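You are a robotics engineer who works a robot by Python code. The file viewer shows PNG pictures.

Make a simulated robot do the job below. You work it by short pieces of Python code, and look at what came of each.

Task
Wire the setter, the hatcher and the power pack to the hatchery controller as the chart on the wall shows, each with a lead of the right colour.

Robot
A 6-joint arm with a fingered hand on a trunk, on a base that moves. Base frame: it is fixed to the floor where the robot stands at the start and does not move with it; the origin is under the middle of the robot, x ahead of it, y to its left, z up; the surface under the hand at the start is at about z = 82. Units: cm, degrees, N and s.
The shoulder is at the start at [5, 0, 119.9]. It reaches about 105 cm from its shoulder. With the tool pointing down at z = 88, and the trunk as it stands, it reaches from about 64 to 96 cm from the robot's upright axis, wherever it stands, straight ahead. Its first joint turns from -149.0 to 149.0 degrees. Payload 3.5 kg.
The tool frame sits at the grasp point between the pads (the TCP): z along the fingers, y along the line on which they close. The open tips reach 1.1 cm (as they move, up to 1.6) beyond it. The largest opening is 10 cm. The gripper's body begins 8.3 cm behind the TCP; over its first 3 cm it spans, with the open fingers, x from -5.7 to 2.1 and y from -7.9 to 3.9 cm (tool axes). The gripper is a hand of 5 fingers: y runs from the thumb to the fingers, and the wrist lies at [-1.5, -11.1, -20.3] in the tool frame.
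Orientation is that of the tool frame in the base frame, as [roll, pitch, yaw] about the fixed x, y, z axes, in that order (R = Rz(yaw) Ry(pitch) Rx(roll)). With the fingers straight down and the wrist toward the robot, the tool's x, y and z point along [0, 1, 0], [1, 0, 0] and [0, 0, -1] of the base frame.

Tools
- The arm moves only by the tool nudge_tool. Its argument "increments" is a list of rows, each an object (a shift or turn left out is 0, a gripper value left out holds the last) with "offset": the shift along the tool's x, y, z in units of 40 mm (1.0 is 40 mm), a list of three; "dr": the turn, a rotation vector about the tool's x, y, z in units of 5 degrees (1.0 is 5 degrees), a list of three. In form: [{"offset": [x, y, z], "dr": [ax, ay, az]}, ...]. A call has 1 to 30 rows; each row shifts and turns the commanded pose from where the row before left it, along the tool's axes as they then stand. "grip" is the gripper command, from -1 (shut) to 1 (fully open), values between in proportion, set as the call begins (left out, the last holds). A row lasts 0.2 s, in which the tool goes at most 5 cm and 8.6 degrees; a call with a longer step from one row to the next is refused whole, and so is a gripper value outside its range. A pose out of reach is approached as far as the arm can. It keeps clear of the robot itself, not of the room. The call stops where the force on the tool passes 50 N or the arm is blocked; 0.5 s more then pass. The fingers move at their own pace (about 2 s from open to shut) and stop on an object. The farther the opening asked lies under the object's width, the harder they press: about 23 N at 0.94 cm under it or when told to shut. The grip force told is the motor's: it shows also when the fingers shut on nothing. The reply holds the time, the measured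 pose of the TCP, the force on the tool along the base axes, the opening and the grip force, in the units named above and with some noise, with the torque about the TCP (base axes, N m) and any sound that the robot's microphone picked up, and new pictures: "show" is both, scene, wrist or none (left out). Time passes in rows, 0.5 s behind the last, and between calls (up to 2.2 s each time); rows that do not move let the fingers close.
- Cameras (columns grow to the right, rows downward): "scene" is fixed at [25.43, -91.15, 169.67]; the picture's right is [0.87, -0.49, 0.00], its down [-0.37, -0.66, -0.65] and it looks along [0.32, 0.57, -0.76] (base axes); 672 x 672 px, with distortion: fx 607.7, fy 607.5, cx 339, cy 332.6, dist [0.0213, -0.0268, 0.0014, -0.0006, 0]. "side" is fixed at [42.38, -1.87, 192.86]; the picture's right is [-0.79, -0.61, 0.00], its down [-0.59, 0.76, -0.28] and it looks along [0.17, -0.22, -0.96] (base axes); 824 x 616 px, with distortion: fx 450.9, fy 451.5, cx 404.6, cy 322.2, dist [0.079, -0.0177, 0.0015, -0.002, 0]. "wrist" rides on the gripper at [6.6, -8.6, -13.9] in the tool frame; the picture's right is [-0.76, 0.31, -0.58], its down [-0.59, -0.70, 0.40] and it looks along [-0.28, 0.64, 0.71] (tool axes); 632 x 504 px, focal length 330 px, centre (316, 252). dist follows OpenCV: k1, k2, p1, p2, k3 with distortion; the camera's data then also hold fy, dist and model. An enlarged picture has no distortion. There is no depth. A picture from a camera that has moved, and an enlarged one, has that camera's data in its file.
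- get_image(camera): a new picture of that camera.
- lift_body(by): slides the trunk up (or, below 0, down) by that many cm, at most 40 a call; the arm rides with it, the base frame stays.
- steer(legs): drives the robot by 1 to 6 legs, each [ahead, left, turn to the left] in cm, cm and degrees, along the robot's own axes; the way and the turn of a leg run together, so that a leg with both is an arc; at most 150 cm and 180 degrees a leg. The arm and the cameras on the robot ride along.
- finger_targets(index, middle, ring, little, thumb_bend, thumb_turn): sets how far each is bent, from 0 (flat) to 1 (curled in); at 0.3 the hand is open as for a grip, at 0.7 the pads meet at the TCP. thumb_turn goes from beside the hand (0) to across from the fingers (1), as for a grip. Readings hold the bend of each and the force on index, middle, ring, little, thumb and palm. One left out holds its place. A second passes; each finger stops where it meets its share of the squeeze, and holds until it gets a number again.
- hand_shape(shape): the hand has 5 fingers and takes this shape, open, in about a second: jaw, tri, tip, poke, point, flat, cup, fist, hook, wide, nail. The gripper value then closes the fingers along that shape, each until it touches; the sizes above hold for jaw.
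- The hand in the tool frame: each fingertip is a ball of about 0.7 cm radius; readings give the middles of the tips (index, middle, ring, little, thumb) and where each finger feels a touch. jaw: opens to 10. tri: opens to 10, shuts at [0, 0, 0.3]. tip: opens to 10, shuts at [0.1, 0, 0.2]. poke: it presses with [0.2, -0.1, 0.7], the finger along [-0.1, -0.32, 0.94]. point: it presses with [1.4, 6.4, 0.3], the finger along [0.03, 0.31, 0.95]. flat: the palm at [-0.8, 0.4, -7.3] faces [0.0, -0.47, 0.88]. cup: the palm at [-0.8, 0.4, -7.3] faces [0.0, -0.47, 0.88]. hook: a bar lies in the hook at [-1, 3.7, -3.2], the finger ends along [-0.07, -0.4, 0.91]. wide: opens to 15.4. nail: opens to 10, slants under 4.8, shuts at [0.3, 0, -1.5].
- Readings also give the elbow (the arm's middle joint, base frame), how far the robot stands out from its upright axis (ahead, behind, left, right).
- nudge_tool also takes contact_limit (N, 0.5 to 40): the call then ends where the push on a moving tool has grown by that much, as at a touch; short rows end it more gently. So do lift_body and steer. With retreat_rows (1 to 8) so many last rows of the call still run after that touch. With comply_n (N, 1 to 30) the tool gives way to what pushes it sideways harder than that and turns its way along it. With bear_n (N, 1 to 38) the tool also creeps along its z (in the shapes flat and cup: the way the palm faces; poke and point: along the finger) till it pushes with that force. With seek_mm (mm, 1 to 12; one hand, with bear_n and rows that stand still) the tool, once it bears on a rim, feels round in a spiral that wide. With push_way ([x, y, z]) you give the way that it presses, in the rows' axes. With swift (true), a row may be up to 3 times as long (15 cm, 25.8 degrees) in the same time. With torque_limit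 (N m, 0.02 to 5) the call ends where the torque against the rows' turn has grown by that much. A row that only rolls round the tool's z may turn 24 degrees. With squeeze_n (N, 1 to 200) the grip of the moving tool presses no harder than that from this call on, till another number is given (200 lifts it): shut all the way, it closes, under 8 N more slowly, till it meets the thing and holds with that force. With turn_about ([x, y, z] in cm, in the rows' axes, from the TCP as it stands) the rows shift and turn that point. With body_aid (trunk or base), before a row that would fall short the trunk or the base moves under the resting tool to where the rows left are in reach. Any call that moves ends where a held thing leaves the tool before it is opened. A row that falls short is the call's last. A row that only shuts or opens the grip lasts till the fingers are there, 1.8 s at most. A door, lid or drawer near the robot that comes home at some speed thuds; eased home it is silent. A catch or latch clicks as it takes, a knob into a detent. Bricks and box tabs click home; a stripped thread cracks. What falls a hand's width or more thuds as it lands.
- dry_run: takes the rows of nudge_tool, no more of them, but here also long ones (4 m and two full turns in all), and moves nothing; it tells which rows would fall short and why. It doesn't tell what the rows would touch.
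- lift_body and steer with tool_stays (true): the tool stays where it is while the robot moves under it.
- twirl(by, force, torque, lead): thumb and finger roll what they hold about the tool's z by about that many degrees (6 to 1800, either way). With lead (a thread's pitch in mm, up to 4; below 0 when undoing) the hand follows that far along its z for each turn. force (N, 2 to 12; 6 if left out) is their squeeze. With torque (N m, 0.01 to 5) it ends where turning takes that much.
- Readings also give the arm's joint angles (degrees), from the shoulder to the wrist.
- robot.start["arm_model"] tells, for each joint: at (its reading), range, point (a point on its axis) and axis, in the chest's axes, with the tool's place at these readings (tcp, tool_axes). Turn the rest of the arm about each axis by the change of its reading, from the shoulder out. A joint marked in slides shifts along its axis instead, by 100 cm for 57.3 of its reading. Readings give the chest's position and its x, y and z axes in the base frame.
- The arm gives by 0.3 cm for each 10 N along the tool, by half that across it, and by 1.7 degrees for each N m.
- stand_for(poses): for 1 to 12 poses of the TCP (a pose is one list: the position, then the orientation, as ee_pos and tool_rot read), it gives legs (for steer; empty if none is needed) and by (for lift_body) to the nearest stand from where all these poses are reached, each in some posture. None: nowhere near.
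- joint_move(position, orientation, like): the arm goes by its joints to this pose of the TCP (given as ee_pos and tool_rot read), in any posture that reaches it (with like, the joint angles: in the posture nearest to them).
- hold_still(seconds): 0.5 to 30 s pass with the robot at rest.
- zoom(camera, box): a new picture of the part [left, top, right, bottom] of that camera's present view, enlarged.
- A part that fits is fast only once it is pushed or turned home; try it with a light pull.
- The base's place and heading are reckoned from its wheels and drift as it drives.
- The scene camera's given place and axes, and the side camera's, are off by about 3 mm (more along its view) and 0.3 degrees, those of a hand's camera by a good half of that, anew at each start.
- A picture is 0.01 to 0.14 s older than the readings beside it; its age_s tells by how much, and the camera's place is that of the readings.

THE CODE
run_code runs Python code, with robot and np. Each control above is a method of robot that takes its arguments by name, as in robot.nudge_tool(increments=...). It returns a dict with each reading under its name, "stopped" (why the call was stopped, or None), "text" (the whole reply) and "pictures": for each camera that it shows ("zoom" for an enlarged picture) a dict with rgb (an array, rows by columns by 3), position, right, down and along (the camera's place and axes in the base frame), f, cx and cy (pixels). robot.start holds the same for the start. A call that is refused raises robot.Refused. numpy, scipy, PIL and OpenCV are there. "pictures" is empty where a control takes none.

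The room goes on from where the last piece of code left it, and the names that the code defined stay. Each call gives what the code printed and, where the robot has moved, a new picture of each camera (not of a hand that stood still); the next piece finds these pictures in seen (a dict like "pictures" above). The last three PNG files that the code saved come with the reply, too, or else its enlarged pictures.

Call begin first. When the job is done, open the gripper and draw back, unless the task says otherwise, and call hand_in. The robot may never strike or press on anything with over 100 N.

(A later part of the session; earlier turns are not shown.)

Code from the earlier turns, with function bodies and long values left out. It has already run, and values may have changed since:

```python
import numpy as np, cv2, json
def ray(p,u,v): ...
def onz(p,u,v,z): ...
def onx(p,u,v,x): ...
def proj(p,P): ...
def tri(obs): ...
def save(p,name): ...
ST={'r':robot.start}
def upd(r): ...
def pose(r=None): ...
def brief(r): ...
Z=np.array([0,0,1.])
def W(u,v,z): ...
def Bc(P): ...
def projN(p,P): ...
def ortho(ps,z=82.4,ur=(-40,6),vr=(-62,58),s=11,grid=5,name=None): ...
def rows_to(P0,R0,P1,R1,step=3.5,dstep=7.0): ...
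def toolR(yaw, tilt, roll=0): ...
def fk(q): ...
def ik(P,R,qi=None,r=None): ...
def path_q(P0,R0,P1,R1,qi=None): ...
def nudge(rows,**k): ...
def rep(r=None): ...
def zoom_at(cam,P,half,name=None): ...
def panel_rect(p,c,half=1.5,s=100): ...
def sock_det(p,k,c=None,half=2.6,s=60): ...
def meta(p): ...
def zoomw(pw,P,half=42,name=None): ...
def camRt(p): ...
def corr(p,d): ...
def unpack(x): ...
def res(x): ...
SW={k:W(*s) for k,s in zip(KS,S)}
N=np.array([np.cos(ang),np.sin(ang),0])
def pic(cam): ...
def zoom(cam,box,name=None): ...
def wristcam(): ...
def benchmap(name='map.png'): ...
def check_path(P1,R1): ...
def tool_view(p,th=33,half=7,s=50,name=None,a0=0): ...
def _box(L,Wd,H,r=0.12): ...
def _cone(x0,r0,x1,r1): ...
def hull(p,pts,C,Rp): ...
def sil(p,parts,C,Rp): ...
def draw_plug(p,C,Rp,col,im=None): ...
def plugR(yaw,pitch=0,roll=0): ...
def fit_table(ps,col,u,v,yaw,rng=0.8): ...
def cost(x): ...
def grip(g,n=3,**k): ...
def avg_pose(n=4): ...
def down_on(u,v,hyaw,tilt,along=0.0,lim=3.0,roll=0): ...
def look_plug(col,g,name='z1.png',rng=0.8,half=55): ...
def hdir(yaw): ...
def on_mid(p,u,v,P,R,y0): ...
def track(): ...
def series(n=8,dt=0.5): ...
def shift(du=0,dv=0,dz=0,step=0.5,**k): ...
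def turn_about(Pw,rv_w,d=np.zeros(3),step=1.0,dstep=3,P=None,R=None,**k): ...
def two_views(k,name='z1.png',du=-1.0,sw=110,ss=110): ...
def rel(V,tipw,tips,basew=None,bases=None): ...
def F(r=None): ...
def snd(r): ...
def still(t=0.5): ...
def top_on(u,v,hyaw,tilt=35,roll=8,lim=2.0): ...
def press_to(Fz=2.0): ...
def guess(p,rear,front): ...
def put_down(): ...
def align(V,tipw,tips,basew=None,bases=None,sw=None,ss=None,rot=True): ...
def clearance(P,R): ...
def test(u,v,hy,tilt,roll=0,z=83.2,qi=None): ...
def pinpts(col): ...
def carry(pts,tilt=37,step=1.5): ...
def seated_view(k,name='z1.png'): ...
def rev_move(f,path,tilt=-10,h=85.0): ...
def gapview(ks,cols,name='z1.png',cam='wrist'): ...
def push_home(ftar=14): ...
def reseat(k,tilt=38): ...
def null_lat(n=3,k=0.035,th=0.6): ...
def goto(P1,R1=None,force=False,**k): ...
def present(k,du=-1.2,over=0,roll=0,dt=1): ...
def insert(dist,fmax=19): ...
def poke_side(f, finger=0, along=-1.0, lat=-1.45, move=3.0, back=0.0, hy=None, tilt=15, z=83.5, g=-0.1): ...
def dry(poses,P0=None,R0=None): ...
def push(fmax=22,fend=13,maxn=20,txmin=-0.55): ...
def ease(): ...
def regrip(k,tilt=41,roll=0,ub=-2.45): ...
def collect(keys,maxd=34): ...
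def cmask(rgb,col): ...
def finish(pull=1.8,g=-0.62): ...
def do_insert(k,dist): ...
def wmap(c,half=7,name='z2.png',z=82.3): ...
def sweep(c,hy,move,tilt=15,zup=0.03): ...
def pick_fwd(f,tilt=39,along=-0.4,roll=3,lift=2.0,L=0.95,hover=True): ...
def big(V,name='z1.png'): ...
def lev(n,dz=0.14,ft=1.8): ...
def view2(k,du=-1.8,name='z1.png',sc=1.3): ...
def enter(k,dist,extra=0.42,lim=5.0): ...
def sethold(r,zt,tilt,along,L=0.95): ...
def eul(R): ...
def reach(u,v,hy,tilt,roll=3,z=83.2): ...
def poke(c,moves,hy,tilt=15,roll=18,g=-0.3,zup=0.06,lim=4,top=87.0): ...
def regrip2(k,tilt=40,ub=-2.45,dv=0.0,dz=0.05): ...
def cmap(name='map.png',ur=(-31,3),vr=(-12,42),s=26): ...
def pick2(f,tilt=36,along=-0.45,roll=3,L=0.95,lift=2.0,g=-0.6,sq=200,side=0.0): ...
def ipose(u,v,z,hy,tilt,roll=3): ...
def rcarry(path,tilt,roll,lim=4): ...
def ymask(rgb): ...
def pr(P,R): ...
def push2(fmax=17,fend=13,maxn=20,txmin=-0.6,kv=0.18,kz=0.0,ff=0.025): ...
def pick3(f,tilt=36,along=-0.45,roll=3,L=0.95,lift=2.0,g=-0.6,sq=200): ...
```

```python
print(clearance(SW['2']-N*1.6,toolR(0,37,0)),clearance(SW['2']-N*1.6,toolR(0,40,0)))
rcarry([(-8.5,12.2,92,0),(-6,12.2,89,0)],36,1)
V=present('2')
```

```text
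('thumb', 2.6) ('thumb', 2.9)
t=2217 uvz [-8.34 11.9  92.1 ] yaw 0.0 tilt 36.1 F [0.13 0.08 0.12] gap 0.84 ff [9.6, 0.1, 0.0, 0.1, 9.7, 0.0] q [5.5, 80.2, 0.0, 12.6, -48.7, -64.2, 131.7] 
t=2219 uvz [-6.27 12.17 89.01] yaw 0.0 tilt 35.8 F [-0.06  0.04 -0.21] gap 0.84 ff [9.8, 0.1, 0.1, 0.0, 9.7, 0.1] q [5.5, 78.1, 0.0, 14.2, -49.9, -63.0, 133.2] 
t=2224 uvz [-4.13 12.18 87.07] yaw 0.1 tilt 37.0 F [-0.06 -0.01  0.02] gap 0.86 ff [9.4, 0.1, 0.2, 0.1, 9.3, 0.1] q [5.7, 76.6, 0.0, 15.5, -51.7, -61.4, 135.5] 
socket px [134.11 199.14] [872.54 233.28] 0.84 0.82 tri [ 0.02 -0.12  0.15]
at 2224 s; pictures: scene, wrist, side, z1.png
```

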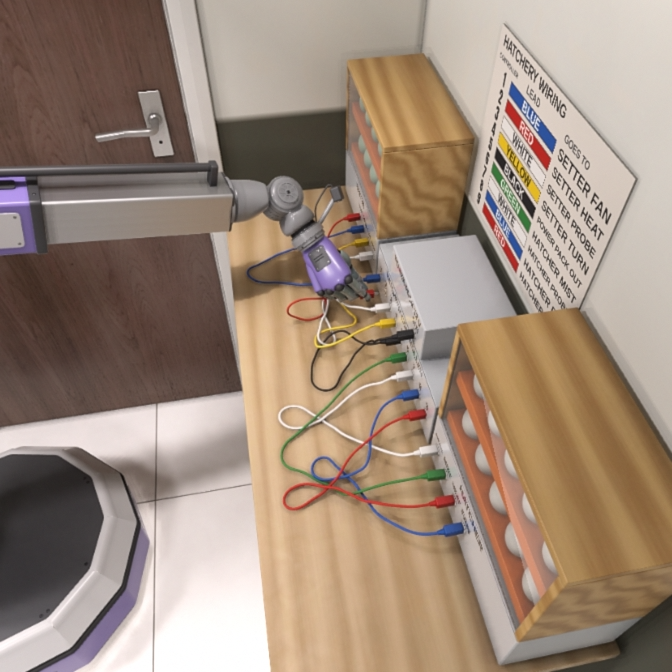

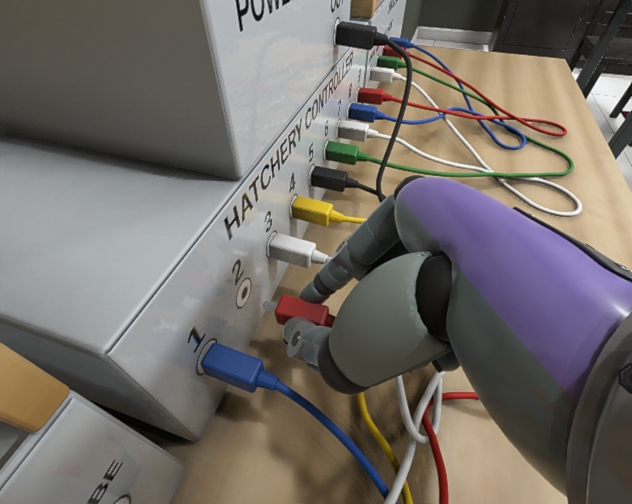

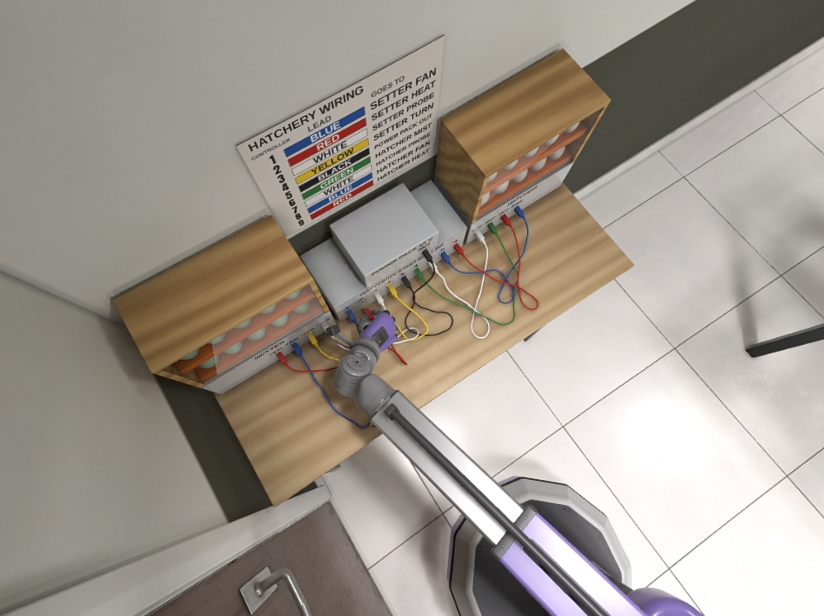

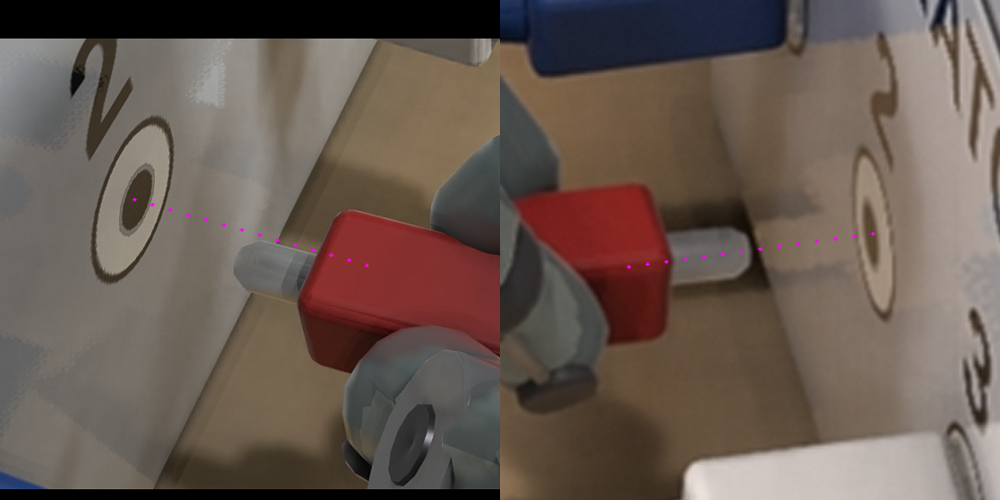

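```python
rel(V,(236,262),(750,250),(314,279),(662,258))
d=align(V,(236,262),(750,250),rot=False); still(1.0)
V=two_views('2',du=-1.3)
```

```text
tip-socket [-1.24  0.24 -0.26] e [0.04, 0.04] len 0.92 yaw 0.7 pitch -4.9 e [0.08, 0.08]
tip-socket [-1.24  0.24 -0.26] e [0.04, 0.04]
socket px [142.43 192.47] [872.54 233.38] 0.87 0.83 tri [-0.03 -0.19  0.2 ]
at 2225 s; pictures: scene, wrist, side, z1.png
```

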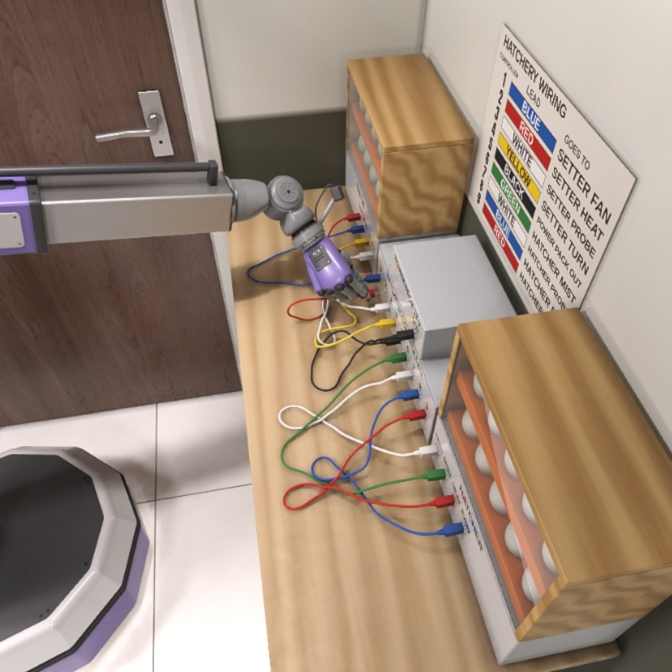

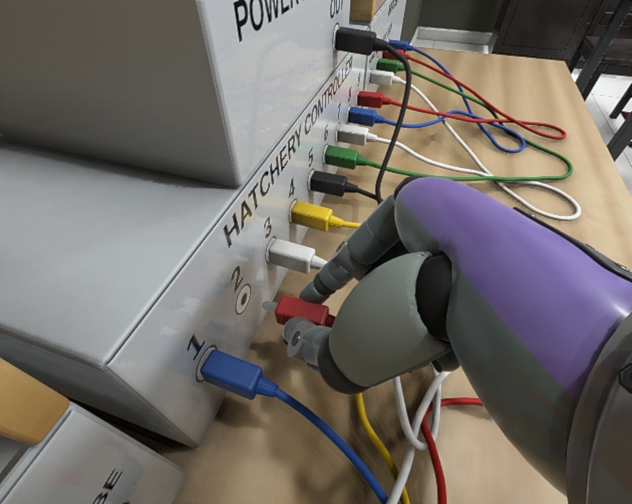

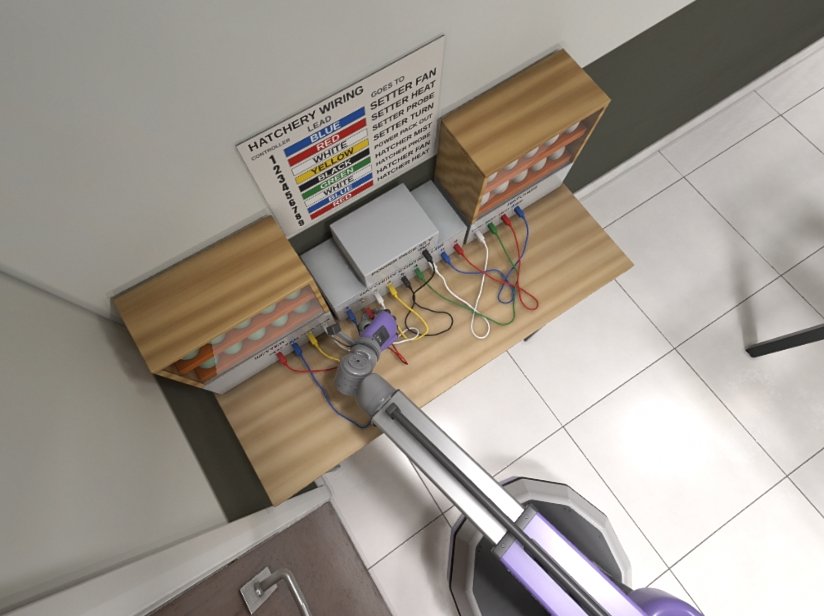

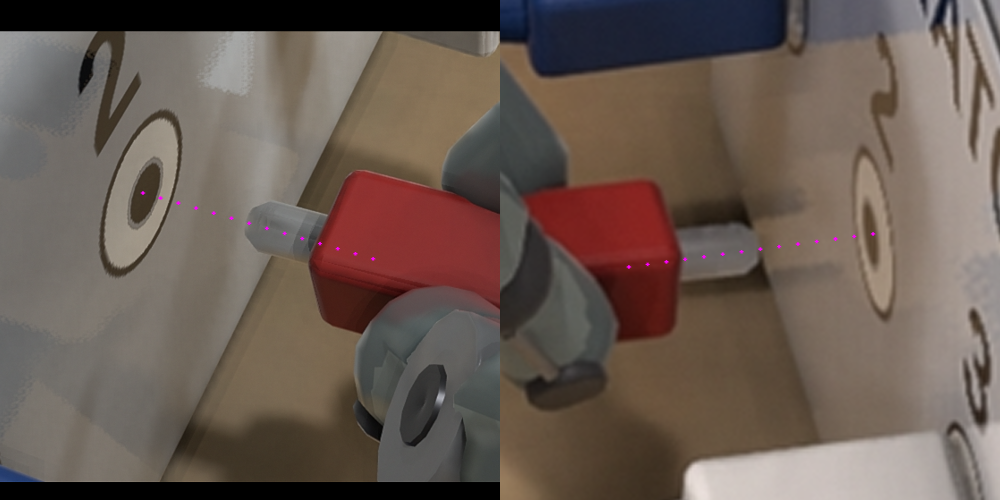

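```python
d,t,yp=rel(V,(247,222),(760,246))
if np.hypot(d[1],d[2])>0.07: shift(0,-d[1],-d[2],step=0.1)
e=enter('2',-d[0],extra=0.38,lim=4)
V=two_views('2',du=-1.3)
```

```text
tip-socket [-1.2   0.01  0.03] e [0.01, 0.01]
entry: in by 0.16 [-1.45  0.49  0.34] stopped [0.14, 1.29, 0.29] [0.01, -0.95, 0.1]
socket px [126.29 188.38] [873.13 233.29] 0.52 0.52 tri [ 0.05 -0.17  0.21]
at 2232 s; pictures: scene, wrist, side, z1.png
```

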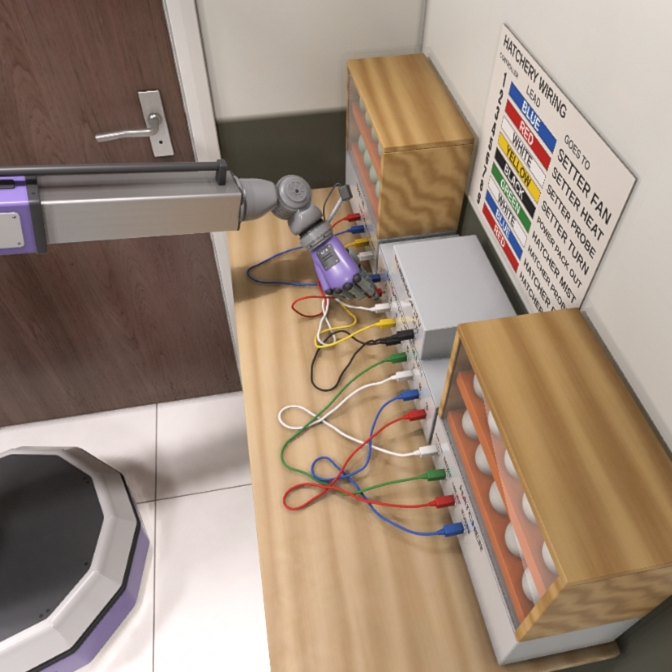

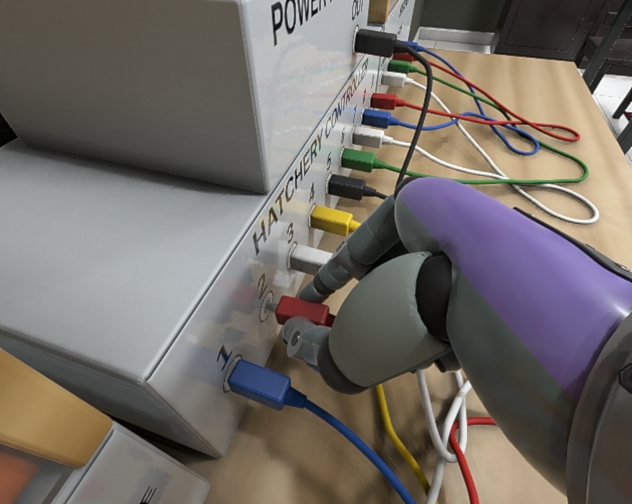

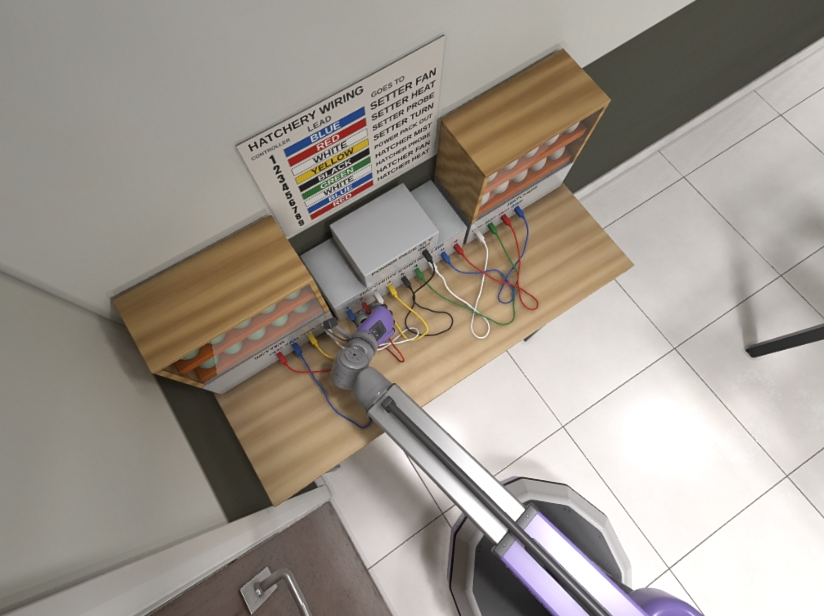

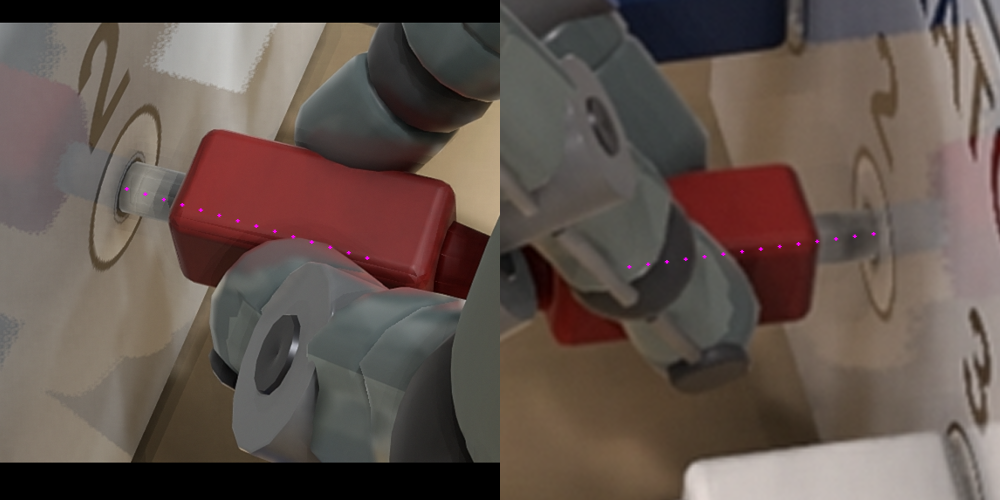

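```python
ok=push2(kv=0.12,kz=-0.06,ff=0.015); print('snap',ok)
V=two_views('2',du=-1.3)
```

```text
-2.51/[-3.  -0.4  0.6]/-0.12
-2.31/[-4.  -0.7  0.6]/-0.12
-2.31/[-6.6 -0.7  1.1]/-0.24
-2.14/[-9.  -1.4  1.3]/-0.37
-2.20/[-12.4  -1.2   0.8]/-0.20
-2.04/[-11.8  -2.    0.8]/-0.37
-2.00/[-14.5  -2.7   1.3]/-0.56
-1.98/[-15.6  -2.3   0.8]/-0.72
snap False
socket px [125.7 198.6] [873.23 234.3 ] 0.62 0.45 tri [ 0.05 -0.11  0.12]
at 2242 s; pictures: scene, wrist, side, z1.png
```

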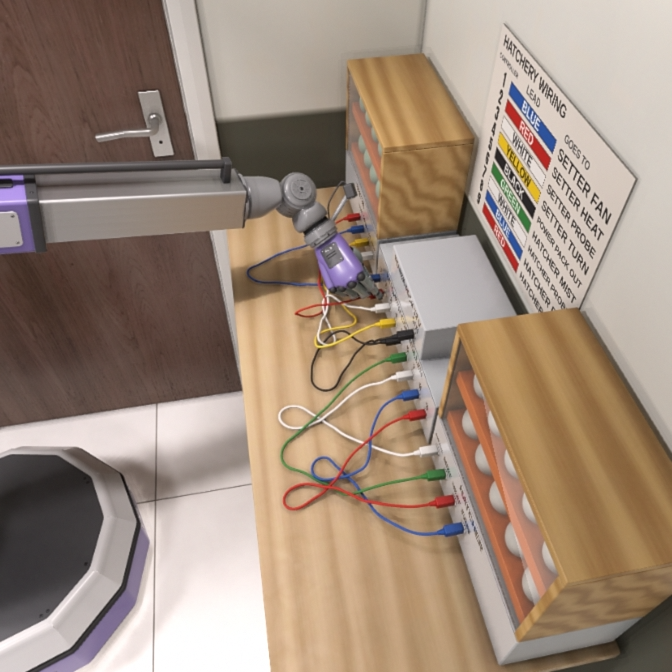

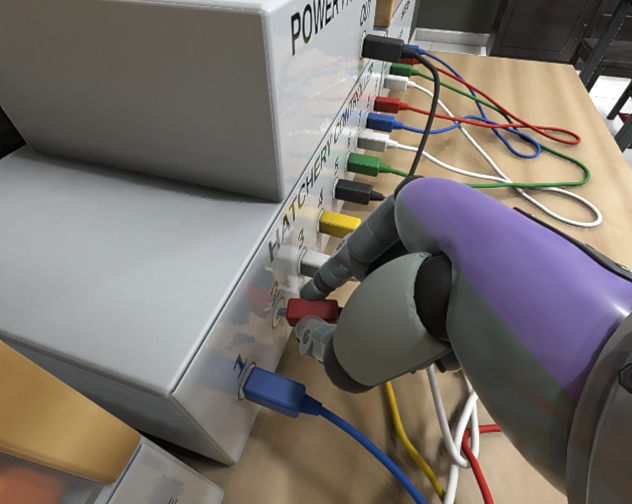

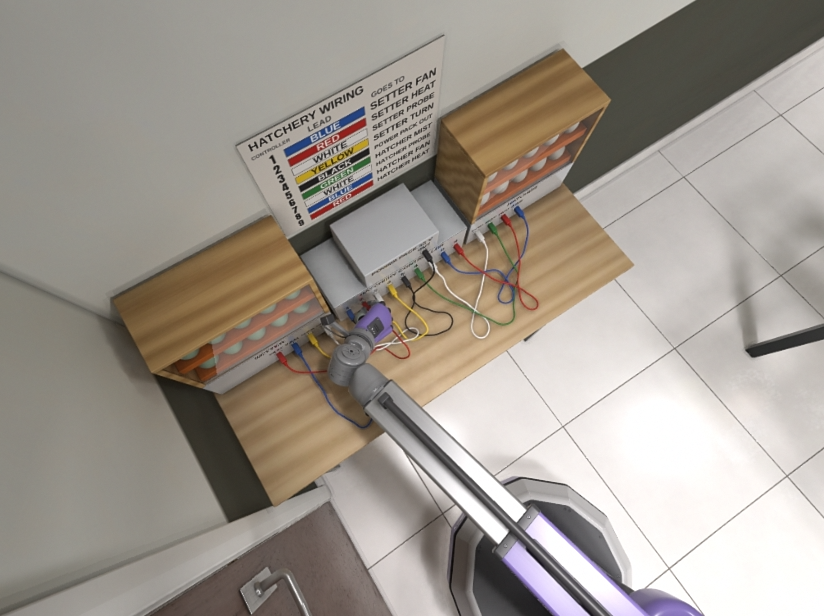

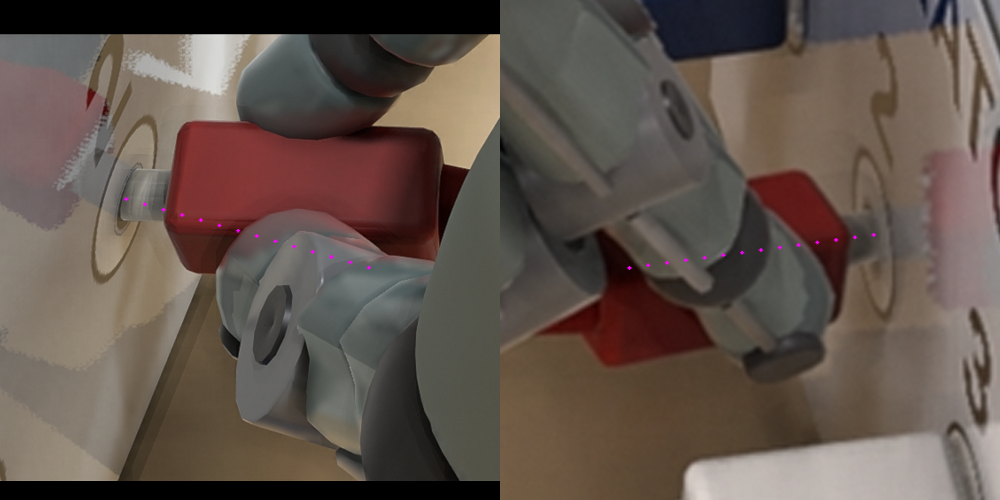

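```python
ease(); rep(); print(ST['r']['fingertips'][0],ST['r']['fingertips'][4])
V=two_views('2',du=-1.3)
```

```text
eased [-0.45  0.08  0.83] [ 1.05 -0.61  0.51]
t=2248 uvz [-2.27 12.   87.47] yaw -0.3 tilt 37.1 F [ 1.05 -0.61  0.51] gap 0.79 ff [12.5, 0.0, 0.1, 0.0, 11.7, 0.0] q [6.1, 77.2, 0.0, 16.4, -51.4, -61.6, 134.8] 
[0.09, 1.46, 0.3] [-0.15, -0.88, 0.14]
socket px [129.6  207.91] [873.12 233.39] 0.67 0.47 tri [ 0.03 -0.05  0.06]
at 2248 s; pictures: scene, wrist, side, z1.png
```

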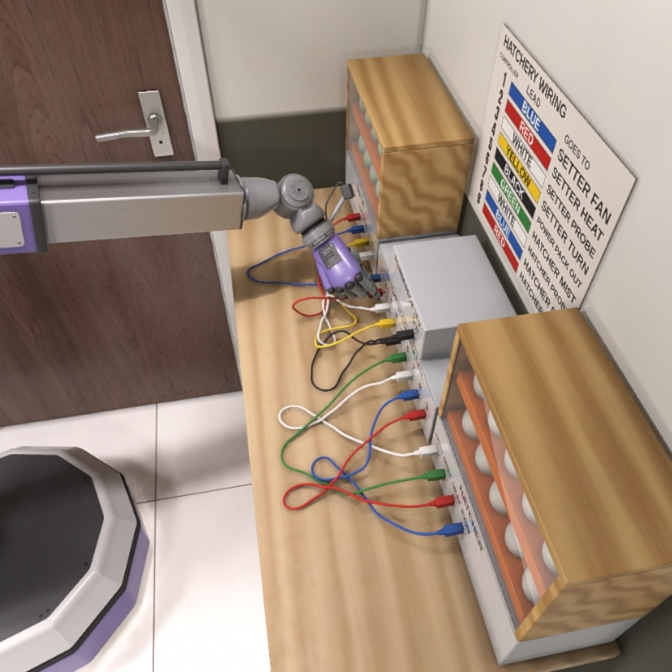

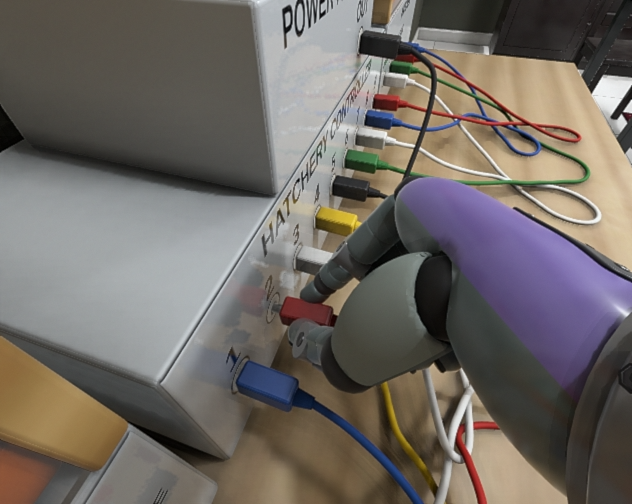

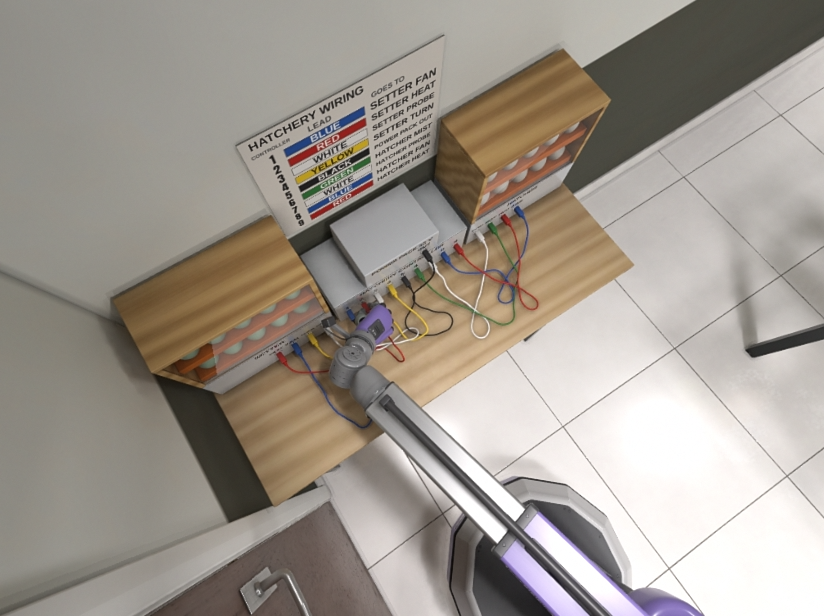

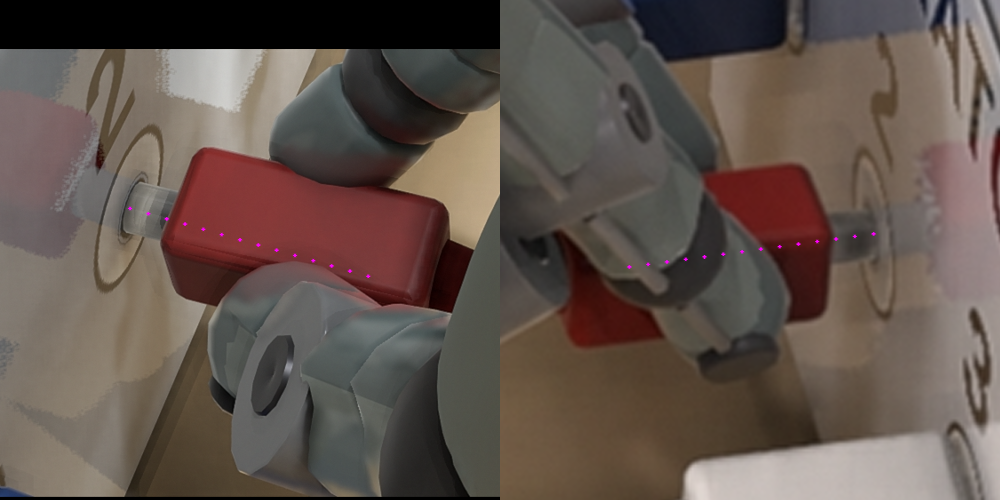

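```python
still(1.5); print(F(),Bc(avg_pose(2)[0]))
shift(du=-0.05,step=0.05); still(1.5); print(F(),Bc(avg_pose(2)[0]))
shift(du=0.25,step=0.08); still(1.5); print(F(),Bc(avg_pose(2)[0]))
V=two_views('2',du=-1.3)
```

```text
[ 0.72 -0.8   0.49] [-2.26 12.   87.47]
[ 1.31 -1.11  0.43] [-2.26 12.   87.47]
[-0.58 -2.63  0.79] [-2.11 12.12 87.33]
socket px [127.69 199.28] [873.   232.72] 0.62 0.48 tri [ 0.04 -0.1   0.13]
at 2257 s; pictures: scene, wrist, side, z1.png
```

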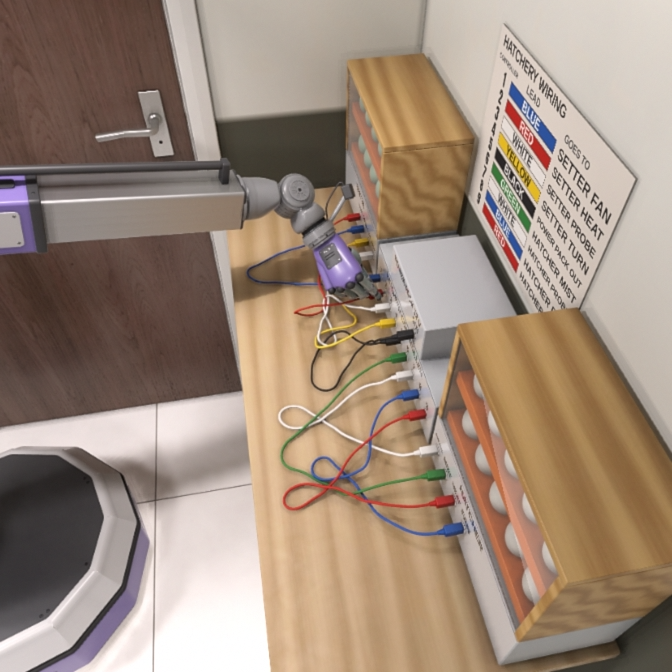

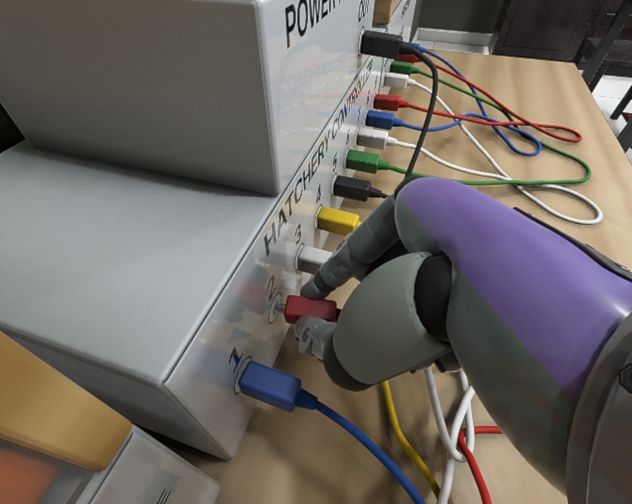

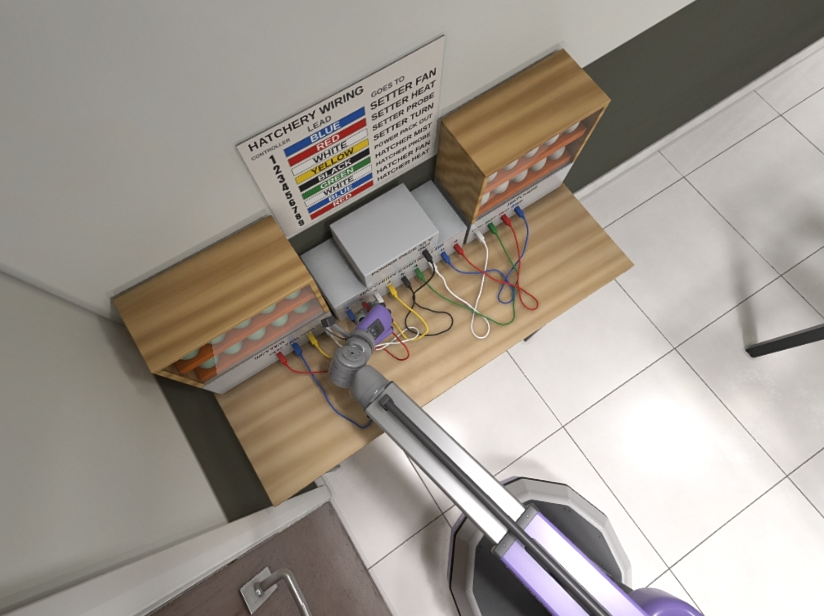

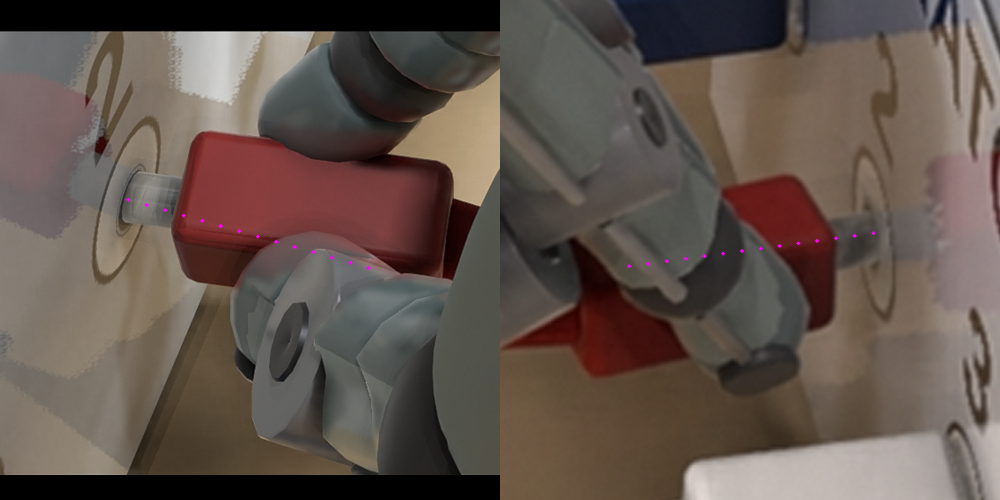

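```python
r=grip(-1,n=6,squeeze_n=6); still(); rep(); print(ST['r']['fingertips'][0],ST['r']['fingertips'][4])
print(null_lat(3))
for i in range(4):
    if F()[0]<-3.0: break
    shift(du=0.08,step=0.08); still(); print(F(),Bc(pose()[0]),ST['r']['fingertips'][0],ST['r']['fingertips'][4])
V=two_views('2',du=-1.3)
```

```text
t=2260 uvz [-2.11 12.16 87.34] yaw -0.1 tilt 37.1 F [-0.54  0.21  0.95] gap 1.03 ff [3.7, 0.0, 0.1, 0.0, 4.3, 0.1] q [6.1, 77.2, 0.0, 16.5, -51.4, -61.6, 134.7] 
[0.18, 1.51, 0.32] [-0.19, -0.82, 0.2]
[-0.59  0.16 -0.13]
[-1.31 -0.04  0.08] [-2.08 12.15 87.52] [0.18, 1.51, 0.32] [-0.19, -0.88, 0.18]
[-2.3  -0.14  0.46] [-2.02 12.08 87.63] [0.18, 1.51, 0.32] [-0.32, -0.82, 0.21]
[-2.82 -0.39  0.44] [-2.02 12.08 87.63] [0.18, 1.51, 0.32] [-0.32, -0.82, 0.21]
[-3.91 -0.21  0.22] [-1.82 12.18 87.62] [0.18, 1.51, 0.32] [-0.36, -0.72, 0.17]
socket px [136.01 194.07] [873.14 234.12] 0.67 0.42 tri [-0.   -0.16  0.17]
at 2266 s; pictures: scene, wrist, side, z1.png
```

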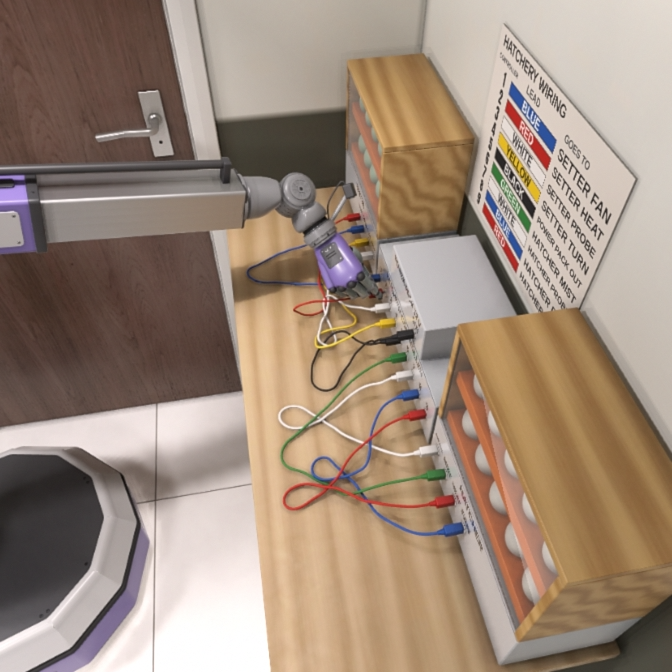

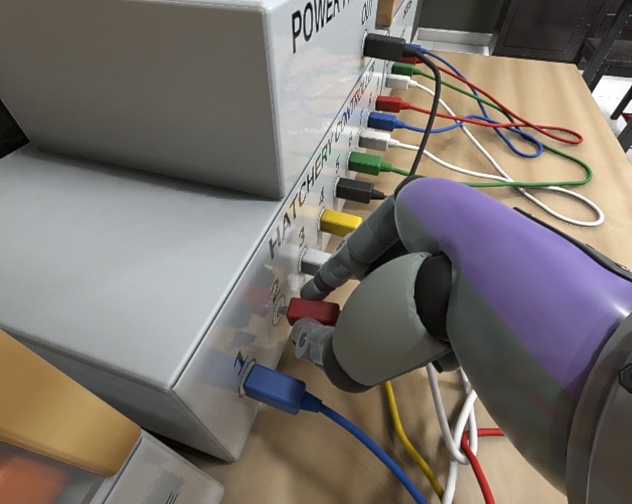

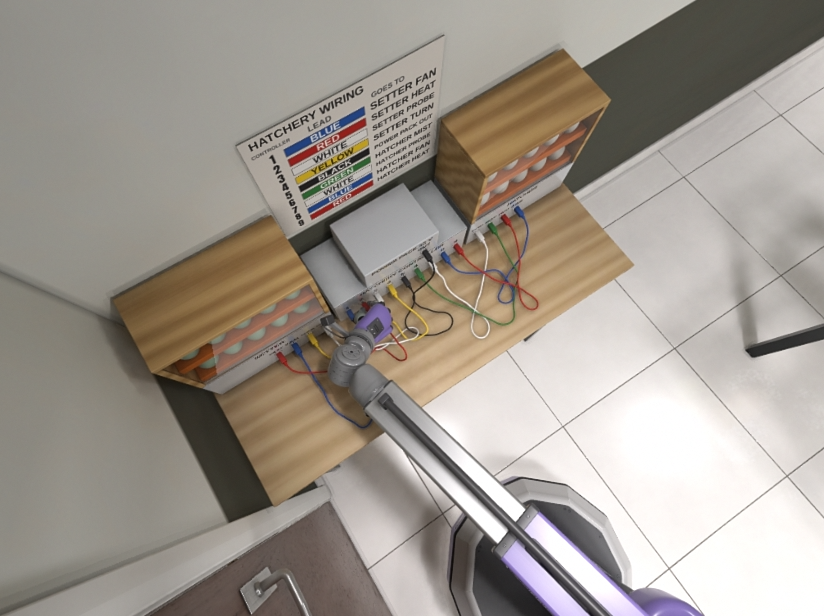

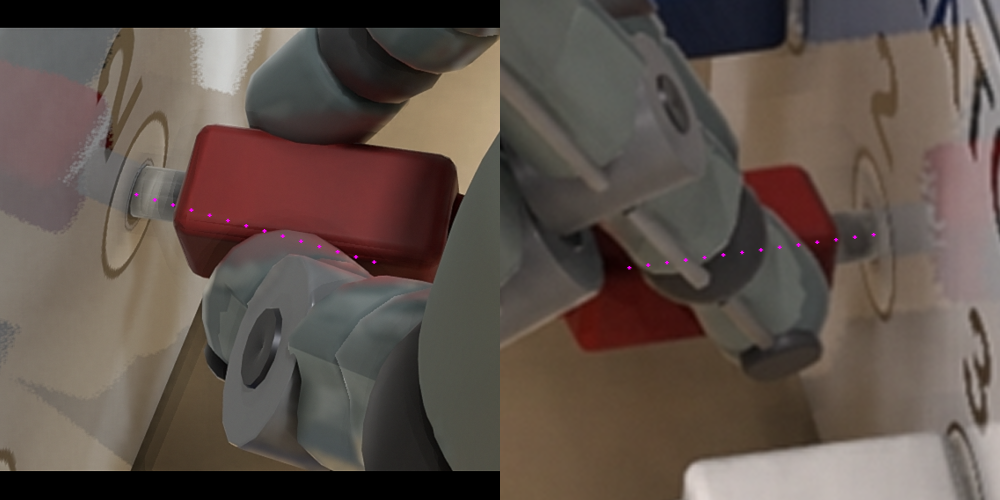

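```python
ease(); regrip2('2',ub=-2.3,dv=0.05,dz=0.1)
V=two_views('2',du=-1.3)
```

```text
eased [-0.34 -0.12  0.36] [-0.34 -0.12  0.36]
None
t=2279 uvz [-2.61 12.2  86.91] yaw 0.0 tilt 40.0 F [-0.5  -0.31  0.08] gap 1.1 ff [22.2, 0.0, 0.1, 0.0, 22.3, 0.1] q [5.8, 76.0, 0.0, 16.1, -54.3, -59.7, 138.8] 
[0.08, 1.58, 0.32] [0.09, -0.55, 0.25] [[0.19, 1.23, 0.27], None, None, None, [0.1, -0.1, 0.34]]
[-1.17 -0.48  0.09]
socket px [135.83 197.54] [873.12 233.15] 0.61 0.45 tri [ 0.   -0.16  0.19]
at 2280 s; pictures: scene, wrist, side, z1.png
```

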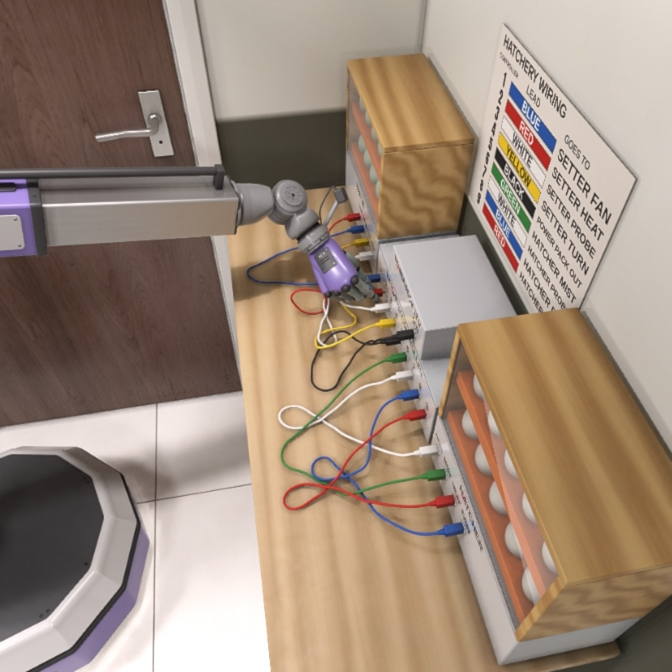

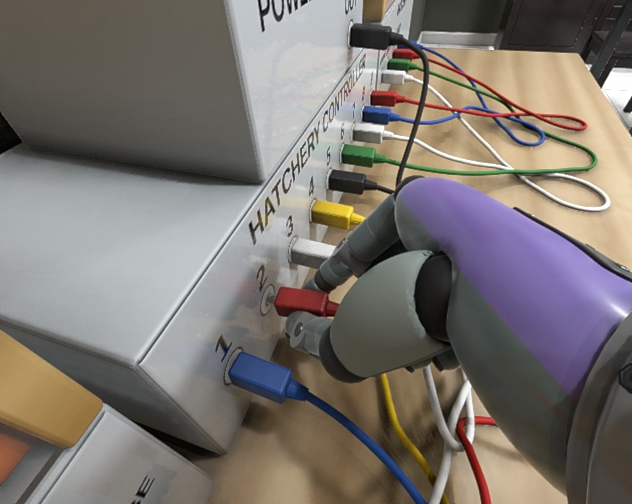

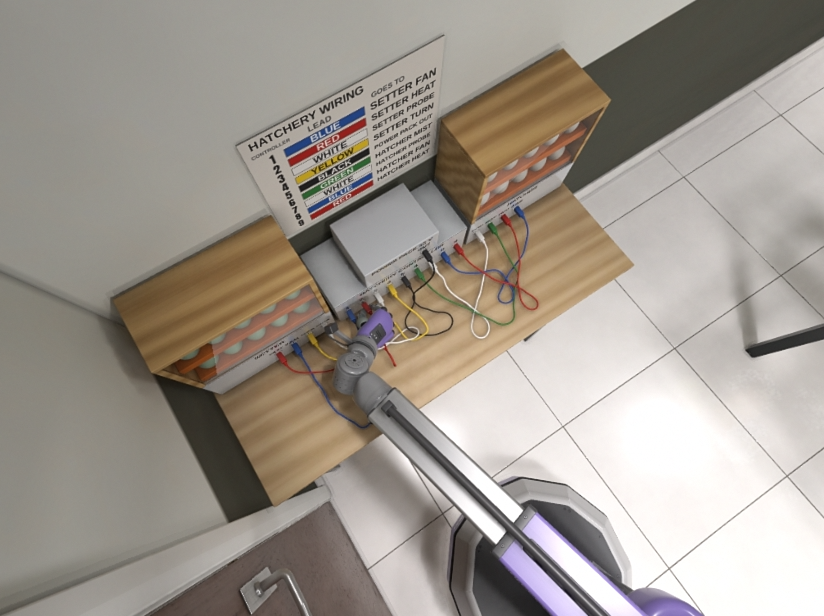

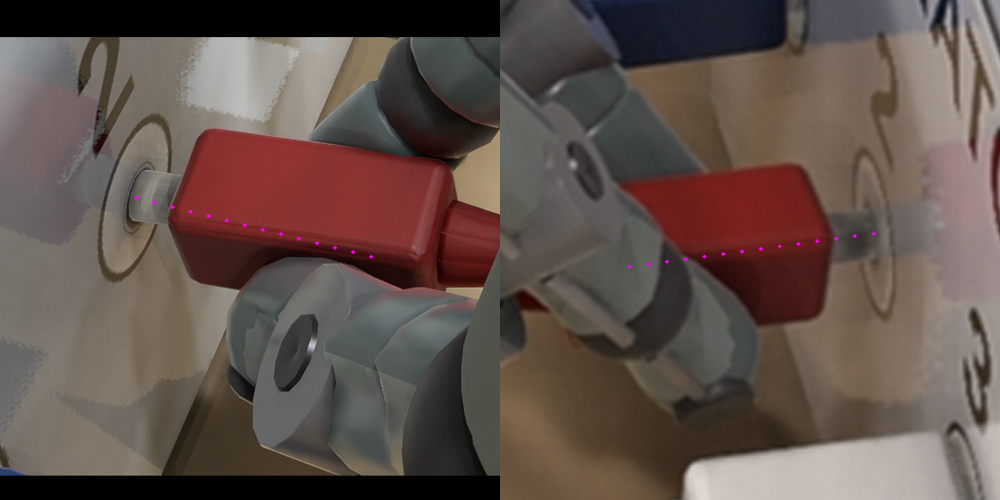

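```python
ok=push2(kv=0.18,kz=-0.05,ff=0.02); print('snap',ok)
V=two_views('2',du=-1.3)
```

```text
-2.50/[-4.1 -1.1  0.2]/-0.02
-2.46/[-6.6 -1.4 -0.5]/-0.02
-2.42/[-7.4 -2.1  0.1]/-0.02
-2.37/[-9.3 -1.3  0.1]/-0.13
-2.23/[-11.7  -1.8  -0.1]/-0.31
-2.15/[-13.4  -2.5   0.4]/-0.25
-1.98/[-14.9  -2.8   0.1]/-0.27
-1.82/[-16.6  -2.8   0.1]/-0.39
-1.73/[-17.9  -2.2   0. ]/-0.58
snap False
socket px [128.15 204.46] [873.13 233.73] 0.55 0.45 tri [ 0.04 -0.1   0.12]
at 2289 s; pictures: scene, wrist, side, z1.png
```

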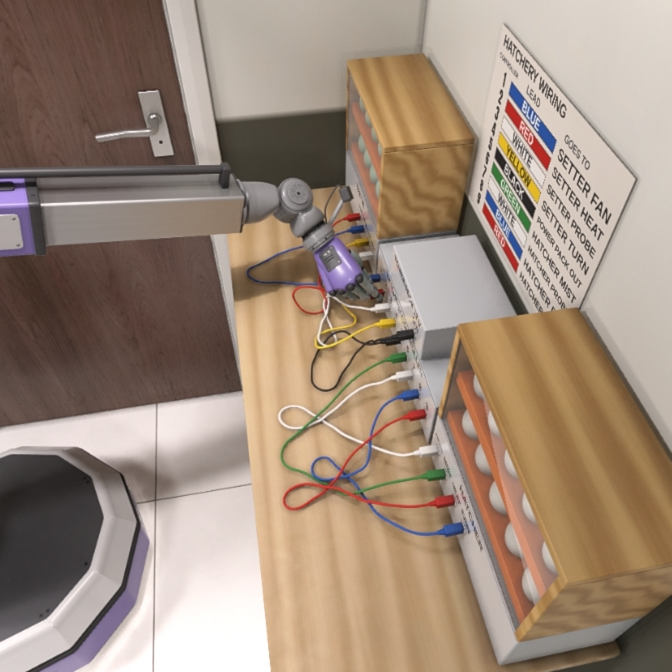

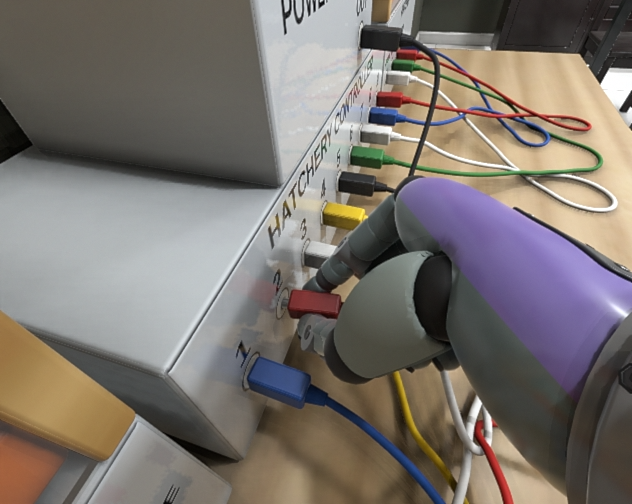

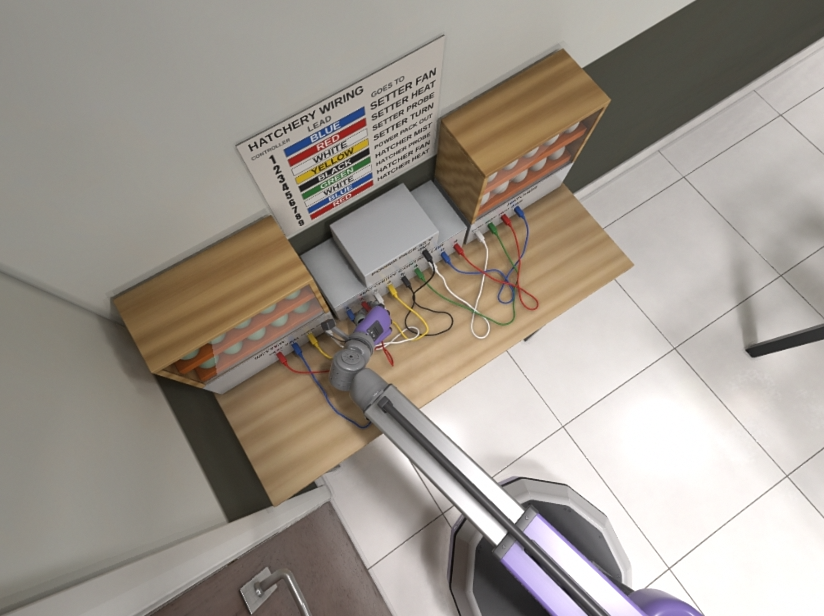

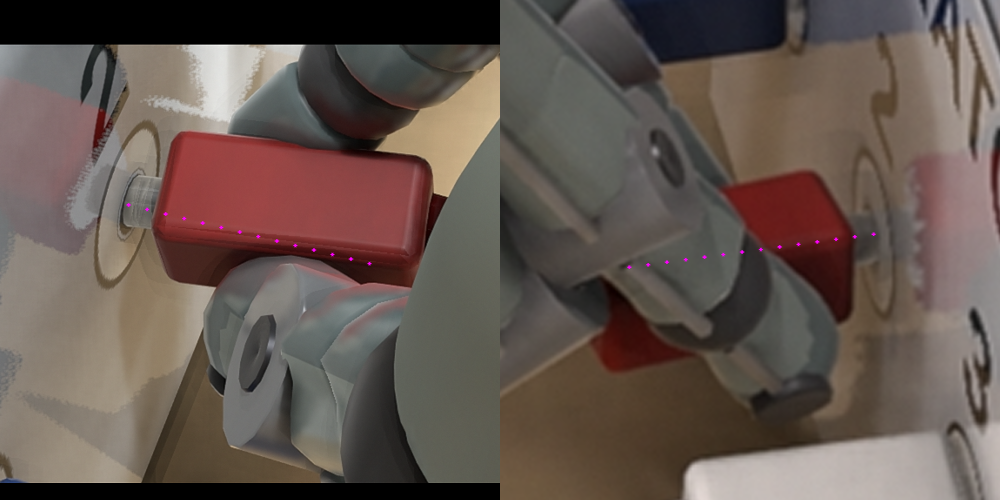

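```python
ease(); regrip2('2',ub=-2.2,dv=0.05,dz=0.1)
V=two_views('2',du=-1.3,name='z2.png')
ok=push2(kv=0.22,kz=0.0,ff=0.035); print('snap',ok)
V=two_views('2',du=-1.3)
```

```text
eased [-0.63 -1.91  1.19] [-1.68 -0.63  0.15]
None
t=2304 uvz [-2.44 12.1  86.9 ] yaw -0.2 tilt 40.1 F [-0.15 -0.55  0.27] gap 0.81 ff [21.7, 0.0, 0.0, 0.1, 21.1, 0.1] q [5.9, 75.9, 0.0, 16.1, -54.4, -59.5, 138.8] 
[0.04, 1.23, 0.28] [0.01, -0.89, 0.14] [[0.1, 0.91, 0.26], None, None, None, [-0.06, -0.33, 0.25]]
[ 0.38 -0.5   0.21]
socket px [131.64 214.62] [872.67 233.32] 0.53 0.47 tri [ 0.03 -0.03  0.04]
-2.49/[-3.7 -1.2 -0.2]/-0.22
-2.48/[-4.3 -1.1 -0.1]/-0.22
-2.33/[-8.8 -1.9  0.1]/-0.18
-2.17/[-11.3  -2.6   0. ]/-0.18
-1.98/[-9.  -3.2 -0.4]/-0.18
-2.02/[-8.7 -2.9 -0.2]/-0.18 ['heard: snap']
-1.88/[-11.3  -3.2  -0.2]/-0.25
-1.80/[-15.1  -3.1  -0.1]/-0.42
snap True
socket px [142.66 245.69] [874.37 234.59] 0.15 0.26 tri [-0.02  0.13 -0.2 ]
at 2314 s; pictures: scene, wrist, side, z2.png, z1.png
```

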